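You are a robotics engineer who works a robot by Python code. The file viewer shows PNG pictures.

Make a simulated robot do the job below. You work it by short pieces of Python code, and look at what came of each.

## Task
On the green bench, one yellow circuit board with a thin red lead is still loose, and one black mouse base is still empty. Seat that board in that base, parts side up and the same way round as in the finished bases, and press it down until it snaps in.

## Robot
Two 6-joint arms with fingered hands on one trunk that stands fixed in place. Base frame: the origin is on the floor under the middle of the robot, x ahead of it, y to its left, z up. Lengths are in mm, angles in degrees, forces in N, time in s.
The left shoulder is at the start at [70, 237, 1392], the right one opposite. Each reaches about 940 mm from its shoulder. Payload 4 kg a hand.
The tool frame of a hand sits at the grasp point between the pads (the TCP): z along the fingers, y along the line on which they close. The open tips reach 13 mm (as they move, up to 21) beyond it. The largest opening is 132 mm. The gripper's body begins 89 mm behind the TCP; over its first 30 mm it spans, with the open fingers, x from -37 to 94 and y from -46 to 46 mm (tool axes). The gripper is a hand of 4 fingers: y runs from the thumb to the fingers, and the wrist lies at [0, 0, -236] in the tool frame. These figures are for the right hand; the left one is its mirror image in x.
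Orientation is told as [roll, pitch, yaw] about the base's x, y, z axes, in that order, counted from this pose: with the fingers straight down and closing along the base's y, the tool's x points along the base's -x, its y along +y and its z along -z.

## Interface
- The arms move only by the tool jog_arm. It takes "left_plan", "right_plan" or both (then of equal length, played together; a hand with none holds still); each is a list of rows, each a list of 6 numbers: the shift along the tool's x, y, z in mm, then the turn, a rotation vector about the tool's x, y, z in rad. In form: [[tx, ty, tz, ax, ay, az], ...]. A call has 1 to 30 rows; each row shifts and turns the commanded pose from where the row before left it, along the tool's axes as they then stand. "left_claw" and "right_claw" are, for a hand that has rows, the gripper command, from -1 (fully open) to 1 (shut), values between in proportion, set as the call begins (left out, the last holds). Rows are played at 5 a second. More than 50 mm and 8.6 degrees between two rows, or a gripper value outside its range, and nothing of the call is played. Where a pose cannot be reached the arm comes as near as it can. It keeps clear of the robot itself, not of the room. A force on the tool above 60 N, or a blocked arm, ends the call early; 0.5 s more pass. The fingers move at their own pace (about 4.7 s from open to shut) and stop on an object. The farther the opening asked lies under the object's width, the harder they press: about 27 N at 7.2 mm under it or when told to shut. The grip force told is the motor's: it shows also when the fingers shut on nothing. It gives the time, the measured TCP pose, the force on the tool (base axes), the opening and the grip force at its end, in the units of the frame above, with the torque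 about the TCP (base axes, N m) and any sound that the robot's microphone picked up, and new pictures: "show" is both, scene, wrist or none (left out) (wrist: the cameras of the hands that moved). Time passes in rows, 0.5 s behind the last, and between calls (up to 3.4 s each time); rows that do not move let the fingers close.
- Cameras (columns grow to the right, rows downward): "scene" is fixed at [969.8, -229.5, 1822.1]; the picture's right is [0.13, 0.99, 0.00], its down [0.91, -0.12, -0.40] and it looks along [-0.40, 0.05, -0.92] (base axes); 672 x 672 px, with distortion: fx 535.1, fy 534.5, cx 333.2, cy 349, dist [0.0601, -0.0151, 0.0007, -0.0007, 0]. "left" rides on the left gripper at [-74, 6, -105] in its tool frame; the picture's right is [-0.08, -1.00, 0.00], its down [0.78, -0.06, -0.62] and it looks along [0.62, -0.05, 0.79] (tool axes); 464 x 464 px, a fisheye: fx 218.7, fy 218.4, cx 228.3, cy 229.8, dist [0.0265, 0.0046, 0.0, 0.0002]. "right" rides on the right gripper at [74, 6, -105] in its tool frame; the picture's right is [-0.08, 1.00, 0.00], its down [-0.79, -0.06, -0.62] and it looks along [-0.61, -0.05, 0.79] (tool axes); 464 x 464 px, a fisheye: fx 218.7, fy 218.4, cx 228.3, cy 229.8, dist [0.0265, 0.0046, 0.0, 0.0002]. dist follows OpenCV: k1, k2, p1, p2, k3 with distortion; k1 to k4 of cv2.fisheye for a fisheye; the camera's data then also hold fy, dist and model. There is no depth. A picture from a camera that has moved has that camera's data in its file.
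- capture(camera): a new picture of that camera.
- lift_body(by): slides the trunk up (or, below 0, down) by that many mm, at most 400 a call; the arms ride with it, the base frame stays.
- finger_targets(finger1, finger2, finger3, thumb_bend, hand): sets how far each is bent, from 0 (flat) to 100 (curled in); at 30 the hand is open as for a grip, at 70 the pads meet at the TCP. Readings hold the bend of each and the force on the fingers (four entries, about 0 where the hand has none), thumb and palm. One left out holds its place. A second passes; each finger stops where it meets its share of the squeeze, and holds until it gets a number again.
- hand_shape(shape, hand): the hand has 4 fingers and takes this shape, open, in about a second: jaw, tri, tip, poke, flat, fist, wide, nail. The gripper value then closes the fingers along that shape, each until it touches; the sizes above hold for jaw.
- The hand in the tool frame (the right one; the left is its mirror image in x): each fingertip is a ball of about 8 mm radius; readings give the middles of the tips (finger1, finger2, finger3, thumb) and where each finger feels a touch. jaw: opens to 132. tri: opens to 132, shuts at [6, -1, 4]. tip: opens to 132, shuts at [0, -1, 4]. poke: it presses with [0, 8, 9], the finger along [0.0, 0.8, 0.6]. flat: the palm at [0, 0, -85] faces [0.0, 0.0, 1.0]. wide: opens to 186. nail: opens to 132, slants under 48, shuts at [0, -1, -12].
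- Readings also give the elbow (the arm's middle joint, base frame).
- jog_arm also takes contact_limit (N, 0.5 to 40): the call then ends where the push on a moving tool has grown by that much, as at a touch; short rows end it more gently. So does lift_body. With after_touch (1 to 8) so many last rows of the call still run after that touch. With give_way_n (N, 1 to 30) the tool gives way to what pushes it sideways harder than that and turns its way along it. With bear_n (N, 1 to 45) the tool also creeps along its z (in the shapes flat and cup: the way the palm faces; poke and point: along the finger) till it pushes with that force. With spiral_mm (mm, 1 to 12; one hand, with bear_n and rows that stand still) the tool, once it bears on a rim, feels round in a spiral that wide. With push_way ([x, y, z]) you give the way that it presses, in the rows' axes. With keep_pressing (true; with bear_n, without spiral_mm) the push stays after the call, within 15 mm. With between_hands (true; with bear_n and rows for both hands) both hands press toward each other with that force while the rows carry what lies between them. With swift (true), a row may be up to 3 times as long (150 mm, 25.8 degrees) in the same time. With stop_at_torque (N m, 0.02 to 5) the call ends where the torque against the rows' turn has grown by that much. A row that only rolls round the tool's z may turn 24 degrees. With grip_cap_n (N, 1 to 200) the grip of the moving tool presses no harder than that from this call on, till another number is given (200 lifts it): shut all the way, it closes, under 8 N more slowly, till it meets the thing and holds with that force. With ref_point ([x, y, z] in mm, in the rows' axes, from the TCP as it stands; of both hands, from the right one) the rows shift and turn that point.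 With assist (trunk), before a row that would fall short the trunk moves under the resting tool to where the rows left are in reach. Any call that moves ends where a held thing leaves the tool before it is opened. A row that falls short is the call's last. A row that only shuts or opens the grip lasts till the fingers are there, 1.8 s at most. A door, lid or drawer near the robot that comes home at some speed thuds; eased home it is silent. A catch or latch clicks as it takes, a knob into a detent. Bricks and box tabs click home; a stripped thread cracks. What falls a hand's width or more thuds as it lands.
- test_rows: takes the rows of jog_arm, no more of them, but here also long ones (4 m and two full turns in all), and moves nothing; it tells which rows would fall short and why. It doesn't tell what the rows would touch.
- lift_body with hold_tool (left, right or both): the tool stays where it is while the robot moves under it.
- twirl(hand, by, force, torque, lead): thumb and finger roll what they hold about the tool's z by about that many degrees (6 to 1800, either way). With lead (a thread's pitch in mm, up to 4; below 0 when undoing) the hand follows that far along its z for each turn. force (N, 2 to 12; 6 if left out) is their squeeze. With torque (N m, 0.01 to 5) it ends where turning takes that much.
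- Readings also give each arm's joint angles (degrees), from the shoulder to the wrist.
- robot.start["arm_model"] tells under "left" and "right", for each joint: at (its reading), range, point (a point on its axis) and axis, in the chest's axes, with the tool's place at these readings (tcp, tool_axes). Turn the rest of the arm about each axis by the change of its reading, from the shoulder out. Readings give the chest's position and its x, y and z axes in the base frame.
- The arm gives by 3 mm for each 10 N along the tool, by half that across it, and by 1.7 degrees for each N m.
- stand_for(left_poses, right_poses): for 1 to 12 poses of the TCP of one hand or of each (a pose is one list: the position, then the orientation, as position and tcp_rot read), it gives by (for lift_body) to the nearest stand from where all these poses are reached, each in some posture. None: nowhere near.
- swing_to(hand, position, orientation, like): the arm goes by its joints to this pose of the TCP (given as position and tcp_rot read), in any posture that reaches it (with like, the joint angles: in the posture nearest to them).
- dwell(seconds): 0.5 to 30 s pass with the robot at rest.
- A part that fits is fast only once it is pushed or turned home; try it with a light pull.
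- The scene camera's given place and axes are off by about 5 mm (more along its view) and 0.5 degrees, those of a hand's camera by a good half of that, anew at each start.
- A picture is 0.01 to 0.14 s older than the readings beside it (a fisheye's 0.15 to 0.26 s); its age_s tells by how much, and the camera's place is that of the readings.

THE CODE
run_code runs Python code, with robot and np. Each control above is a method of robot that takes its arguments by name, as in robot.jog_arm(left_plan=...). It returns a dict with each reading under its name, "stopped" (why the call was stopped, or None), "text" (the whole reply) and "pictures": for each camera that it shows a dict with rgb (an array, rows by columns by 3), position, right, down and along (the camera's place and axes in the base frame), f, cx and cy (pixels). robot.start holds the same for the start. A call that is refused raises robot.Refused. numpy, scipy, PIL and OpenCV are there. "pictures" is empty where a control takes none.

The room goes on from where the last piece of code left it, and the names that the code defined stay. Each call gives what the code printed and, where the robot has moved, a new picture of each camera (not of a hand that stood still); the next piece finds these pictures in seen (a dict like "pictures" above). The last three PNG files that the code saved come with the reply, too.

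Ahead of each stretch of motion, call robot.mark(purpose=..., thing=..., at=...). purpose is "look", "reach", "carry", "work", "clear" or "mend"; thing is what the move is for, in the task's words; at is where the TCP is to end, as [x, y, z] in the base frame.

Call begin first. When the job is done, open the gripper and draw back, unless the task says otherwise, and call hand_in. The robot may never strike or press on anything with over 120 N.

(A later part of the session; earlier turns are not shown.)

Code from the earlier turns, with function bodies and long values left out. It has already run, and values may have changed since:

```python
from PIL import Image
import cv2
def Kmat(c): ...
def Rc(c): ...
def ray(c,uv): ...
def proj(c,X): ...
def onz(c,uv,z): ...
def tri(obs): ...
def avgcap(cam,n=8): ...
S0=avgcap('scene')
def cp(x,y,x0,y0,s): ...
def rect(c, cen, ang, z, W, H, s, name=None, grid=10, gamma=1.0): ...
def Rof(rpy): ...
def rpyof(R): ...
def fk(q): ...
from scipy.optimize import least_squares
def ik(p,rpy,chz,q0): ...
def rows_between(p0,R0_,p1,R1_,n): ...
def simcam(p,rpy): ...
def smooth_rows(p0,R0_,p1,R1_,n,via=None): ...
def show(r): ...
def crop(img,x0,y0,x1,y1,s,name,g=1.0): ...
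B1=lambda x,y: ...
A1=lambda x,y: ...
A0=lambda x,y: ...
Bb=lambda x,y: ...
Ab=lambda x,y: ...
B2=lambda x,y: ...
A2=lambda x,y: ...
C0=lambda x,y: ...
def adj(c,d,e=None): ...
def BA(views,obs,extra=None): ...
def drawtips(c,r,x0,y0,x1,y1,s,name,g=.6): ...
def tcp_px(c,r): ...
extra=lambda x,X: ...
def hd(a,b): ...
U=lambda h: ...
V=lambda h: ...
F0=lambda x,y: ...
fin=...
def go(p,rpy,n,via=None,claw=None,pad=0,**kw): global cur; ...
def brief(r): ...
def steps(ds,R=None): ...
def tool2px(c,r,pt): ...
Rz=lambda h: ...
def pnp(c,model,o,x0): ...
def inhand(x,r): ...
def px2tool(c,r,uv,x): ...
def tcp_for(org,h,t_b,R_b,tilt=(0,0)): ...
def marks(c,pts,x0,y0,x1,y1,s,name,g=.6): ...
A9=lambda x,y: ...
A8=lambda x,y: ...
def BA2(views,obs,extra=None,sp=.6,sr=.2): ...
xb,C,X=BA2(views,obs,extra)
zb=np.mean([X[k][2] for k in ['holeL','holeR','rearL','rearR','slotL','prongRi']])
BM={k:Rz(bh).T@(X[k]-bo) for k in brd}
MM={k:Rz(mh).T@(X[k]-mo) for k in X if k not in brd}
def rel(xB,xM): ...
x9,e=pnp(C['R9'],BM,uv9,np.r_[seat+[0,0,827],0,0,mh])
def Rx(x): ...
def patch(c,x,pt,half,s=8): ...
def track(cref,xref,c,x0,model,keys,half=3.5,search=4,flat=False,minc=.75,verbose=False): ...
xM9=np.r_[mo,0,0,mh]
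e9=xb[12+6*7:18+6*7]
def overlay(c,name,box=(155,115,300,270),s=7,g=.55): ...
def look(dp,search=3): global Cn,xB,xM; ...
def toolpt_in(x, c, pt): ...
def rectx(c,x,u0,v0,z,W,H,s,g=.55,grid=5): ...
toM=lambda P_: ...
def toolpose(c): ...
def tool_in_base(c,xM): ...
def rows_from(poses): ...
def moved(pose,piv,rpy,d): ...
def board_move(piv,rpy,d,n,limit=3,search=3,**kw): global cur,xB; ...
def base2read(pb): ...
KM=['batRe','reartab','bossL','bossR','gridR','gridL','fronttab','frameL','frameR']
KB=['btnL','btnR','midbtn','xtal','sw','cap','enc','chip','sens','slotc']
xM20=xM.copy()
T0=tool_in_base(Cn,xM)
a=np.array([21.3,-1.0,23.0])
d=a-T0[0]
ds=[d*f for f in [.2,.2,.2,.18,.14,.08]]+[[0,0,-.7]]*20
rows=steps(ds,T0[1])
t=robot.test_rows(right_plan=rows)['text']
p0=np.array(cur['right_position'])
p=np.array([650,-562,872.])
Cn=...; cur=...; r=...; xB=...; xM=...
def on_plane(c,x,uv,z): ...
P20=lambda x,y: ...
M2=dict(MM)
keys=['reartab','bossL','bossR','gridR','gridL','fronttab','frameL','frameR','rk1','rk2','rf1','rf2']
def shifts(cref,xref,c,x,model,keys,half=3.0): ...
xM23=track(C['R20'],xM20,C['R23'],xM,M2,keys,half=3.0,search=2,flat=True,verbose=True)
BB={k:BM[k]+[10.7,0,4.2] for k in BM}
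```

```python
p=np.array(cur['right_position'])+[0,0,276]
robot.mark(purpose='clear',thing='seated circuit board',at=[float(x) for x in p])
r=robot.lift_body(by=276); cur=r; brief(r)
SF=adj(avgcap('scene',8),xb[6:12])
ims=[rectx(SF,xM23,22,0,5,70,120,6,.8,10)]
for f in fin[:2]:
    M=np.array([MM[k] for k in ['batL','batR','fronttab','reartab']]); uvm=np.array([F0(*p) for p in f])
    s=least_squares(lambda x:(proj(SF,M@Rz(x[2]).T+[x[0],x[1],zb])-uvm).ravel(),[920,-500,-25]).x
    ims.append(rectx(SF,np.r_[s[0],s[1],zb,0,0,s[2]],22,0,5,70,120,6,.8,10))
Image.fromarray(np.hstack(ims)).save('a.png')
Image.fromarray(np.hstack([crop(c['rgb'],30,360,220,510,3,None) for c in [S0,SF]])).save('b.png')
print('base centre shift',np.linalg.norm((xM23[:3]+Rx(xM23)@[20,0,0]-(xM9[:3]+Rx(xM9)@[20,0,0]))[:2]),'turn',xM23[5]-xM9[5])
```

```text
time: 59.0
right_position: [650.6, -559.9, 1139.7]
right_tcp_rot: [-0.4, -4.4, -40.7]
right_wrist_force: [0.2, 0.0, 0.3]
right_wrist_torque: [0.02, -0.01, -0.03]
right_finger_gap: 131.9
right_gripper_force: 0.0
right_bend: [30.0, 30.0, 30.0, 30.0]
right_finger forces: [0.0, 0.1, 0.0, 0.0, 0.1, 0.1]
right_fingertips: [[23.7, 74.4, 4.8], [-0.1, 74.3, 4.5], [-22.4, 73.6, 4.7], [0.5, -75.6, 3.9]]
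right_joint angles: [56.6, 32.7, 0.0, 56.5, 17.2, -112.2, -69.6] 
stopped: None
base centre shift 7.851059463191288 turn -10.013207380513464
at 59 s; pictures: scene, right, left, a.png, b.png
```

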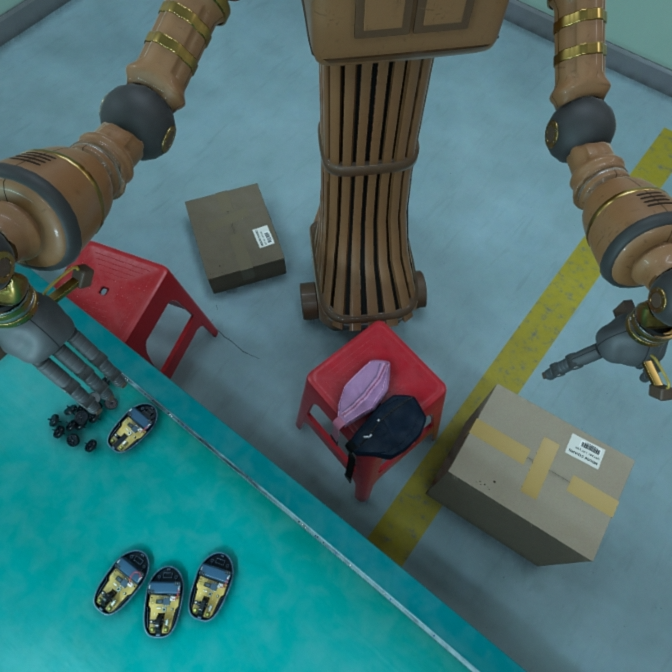

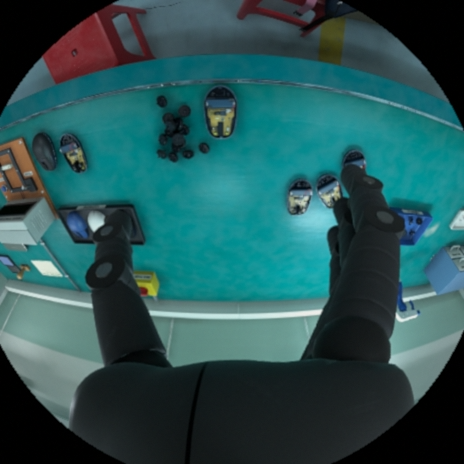

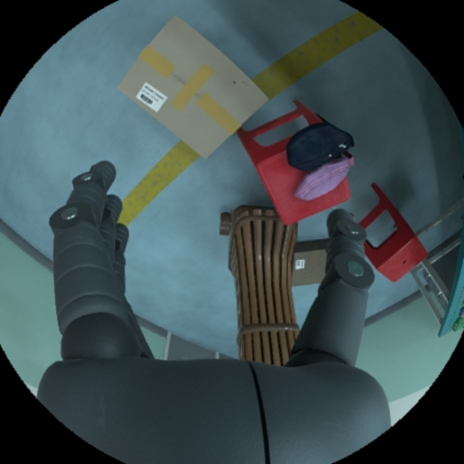

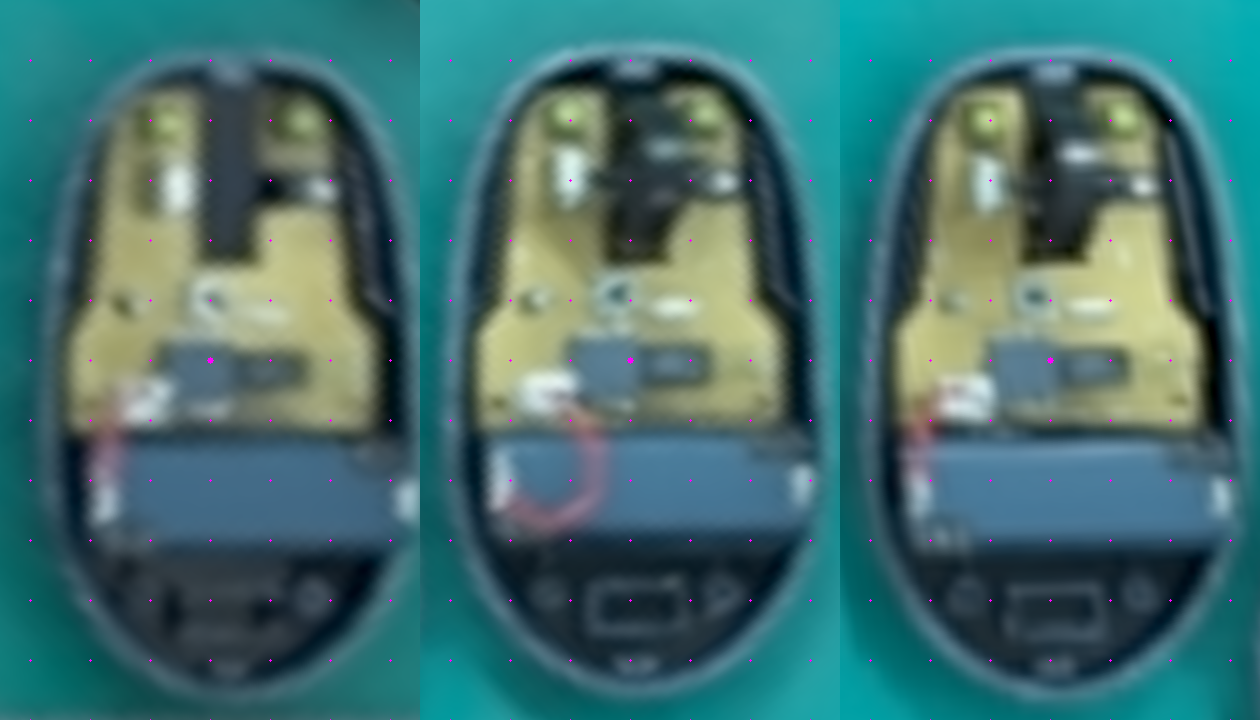

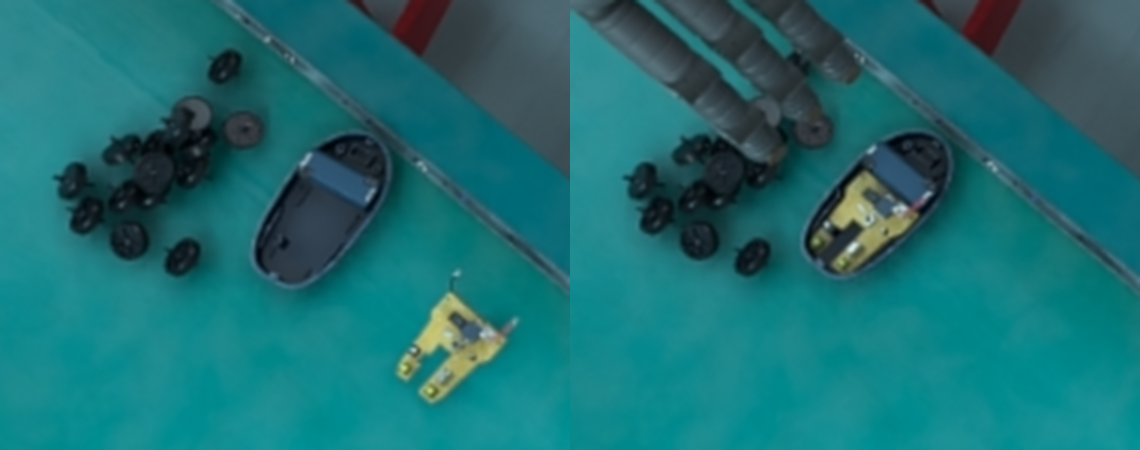

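Request:
hand_in()

```text
Handed in.
```

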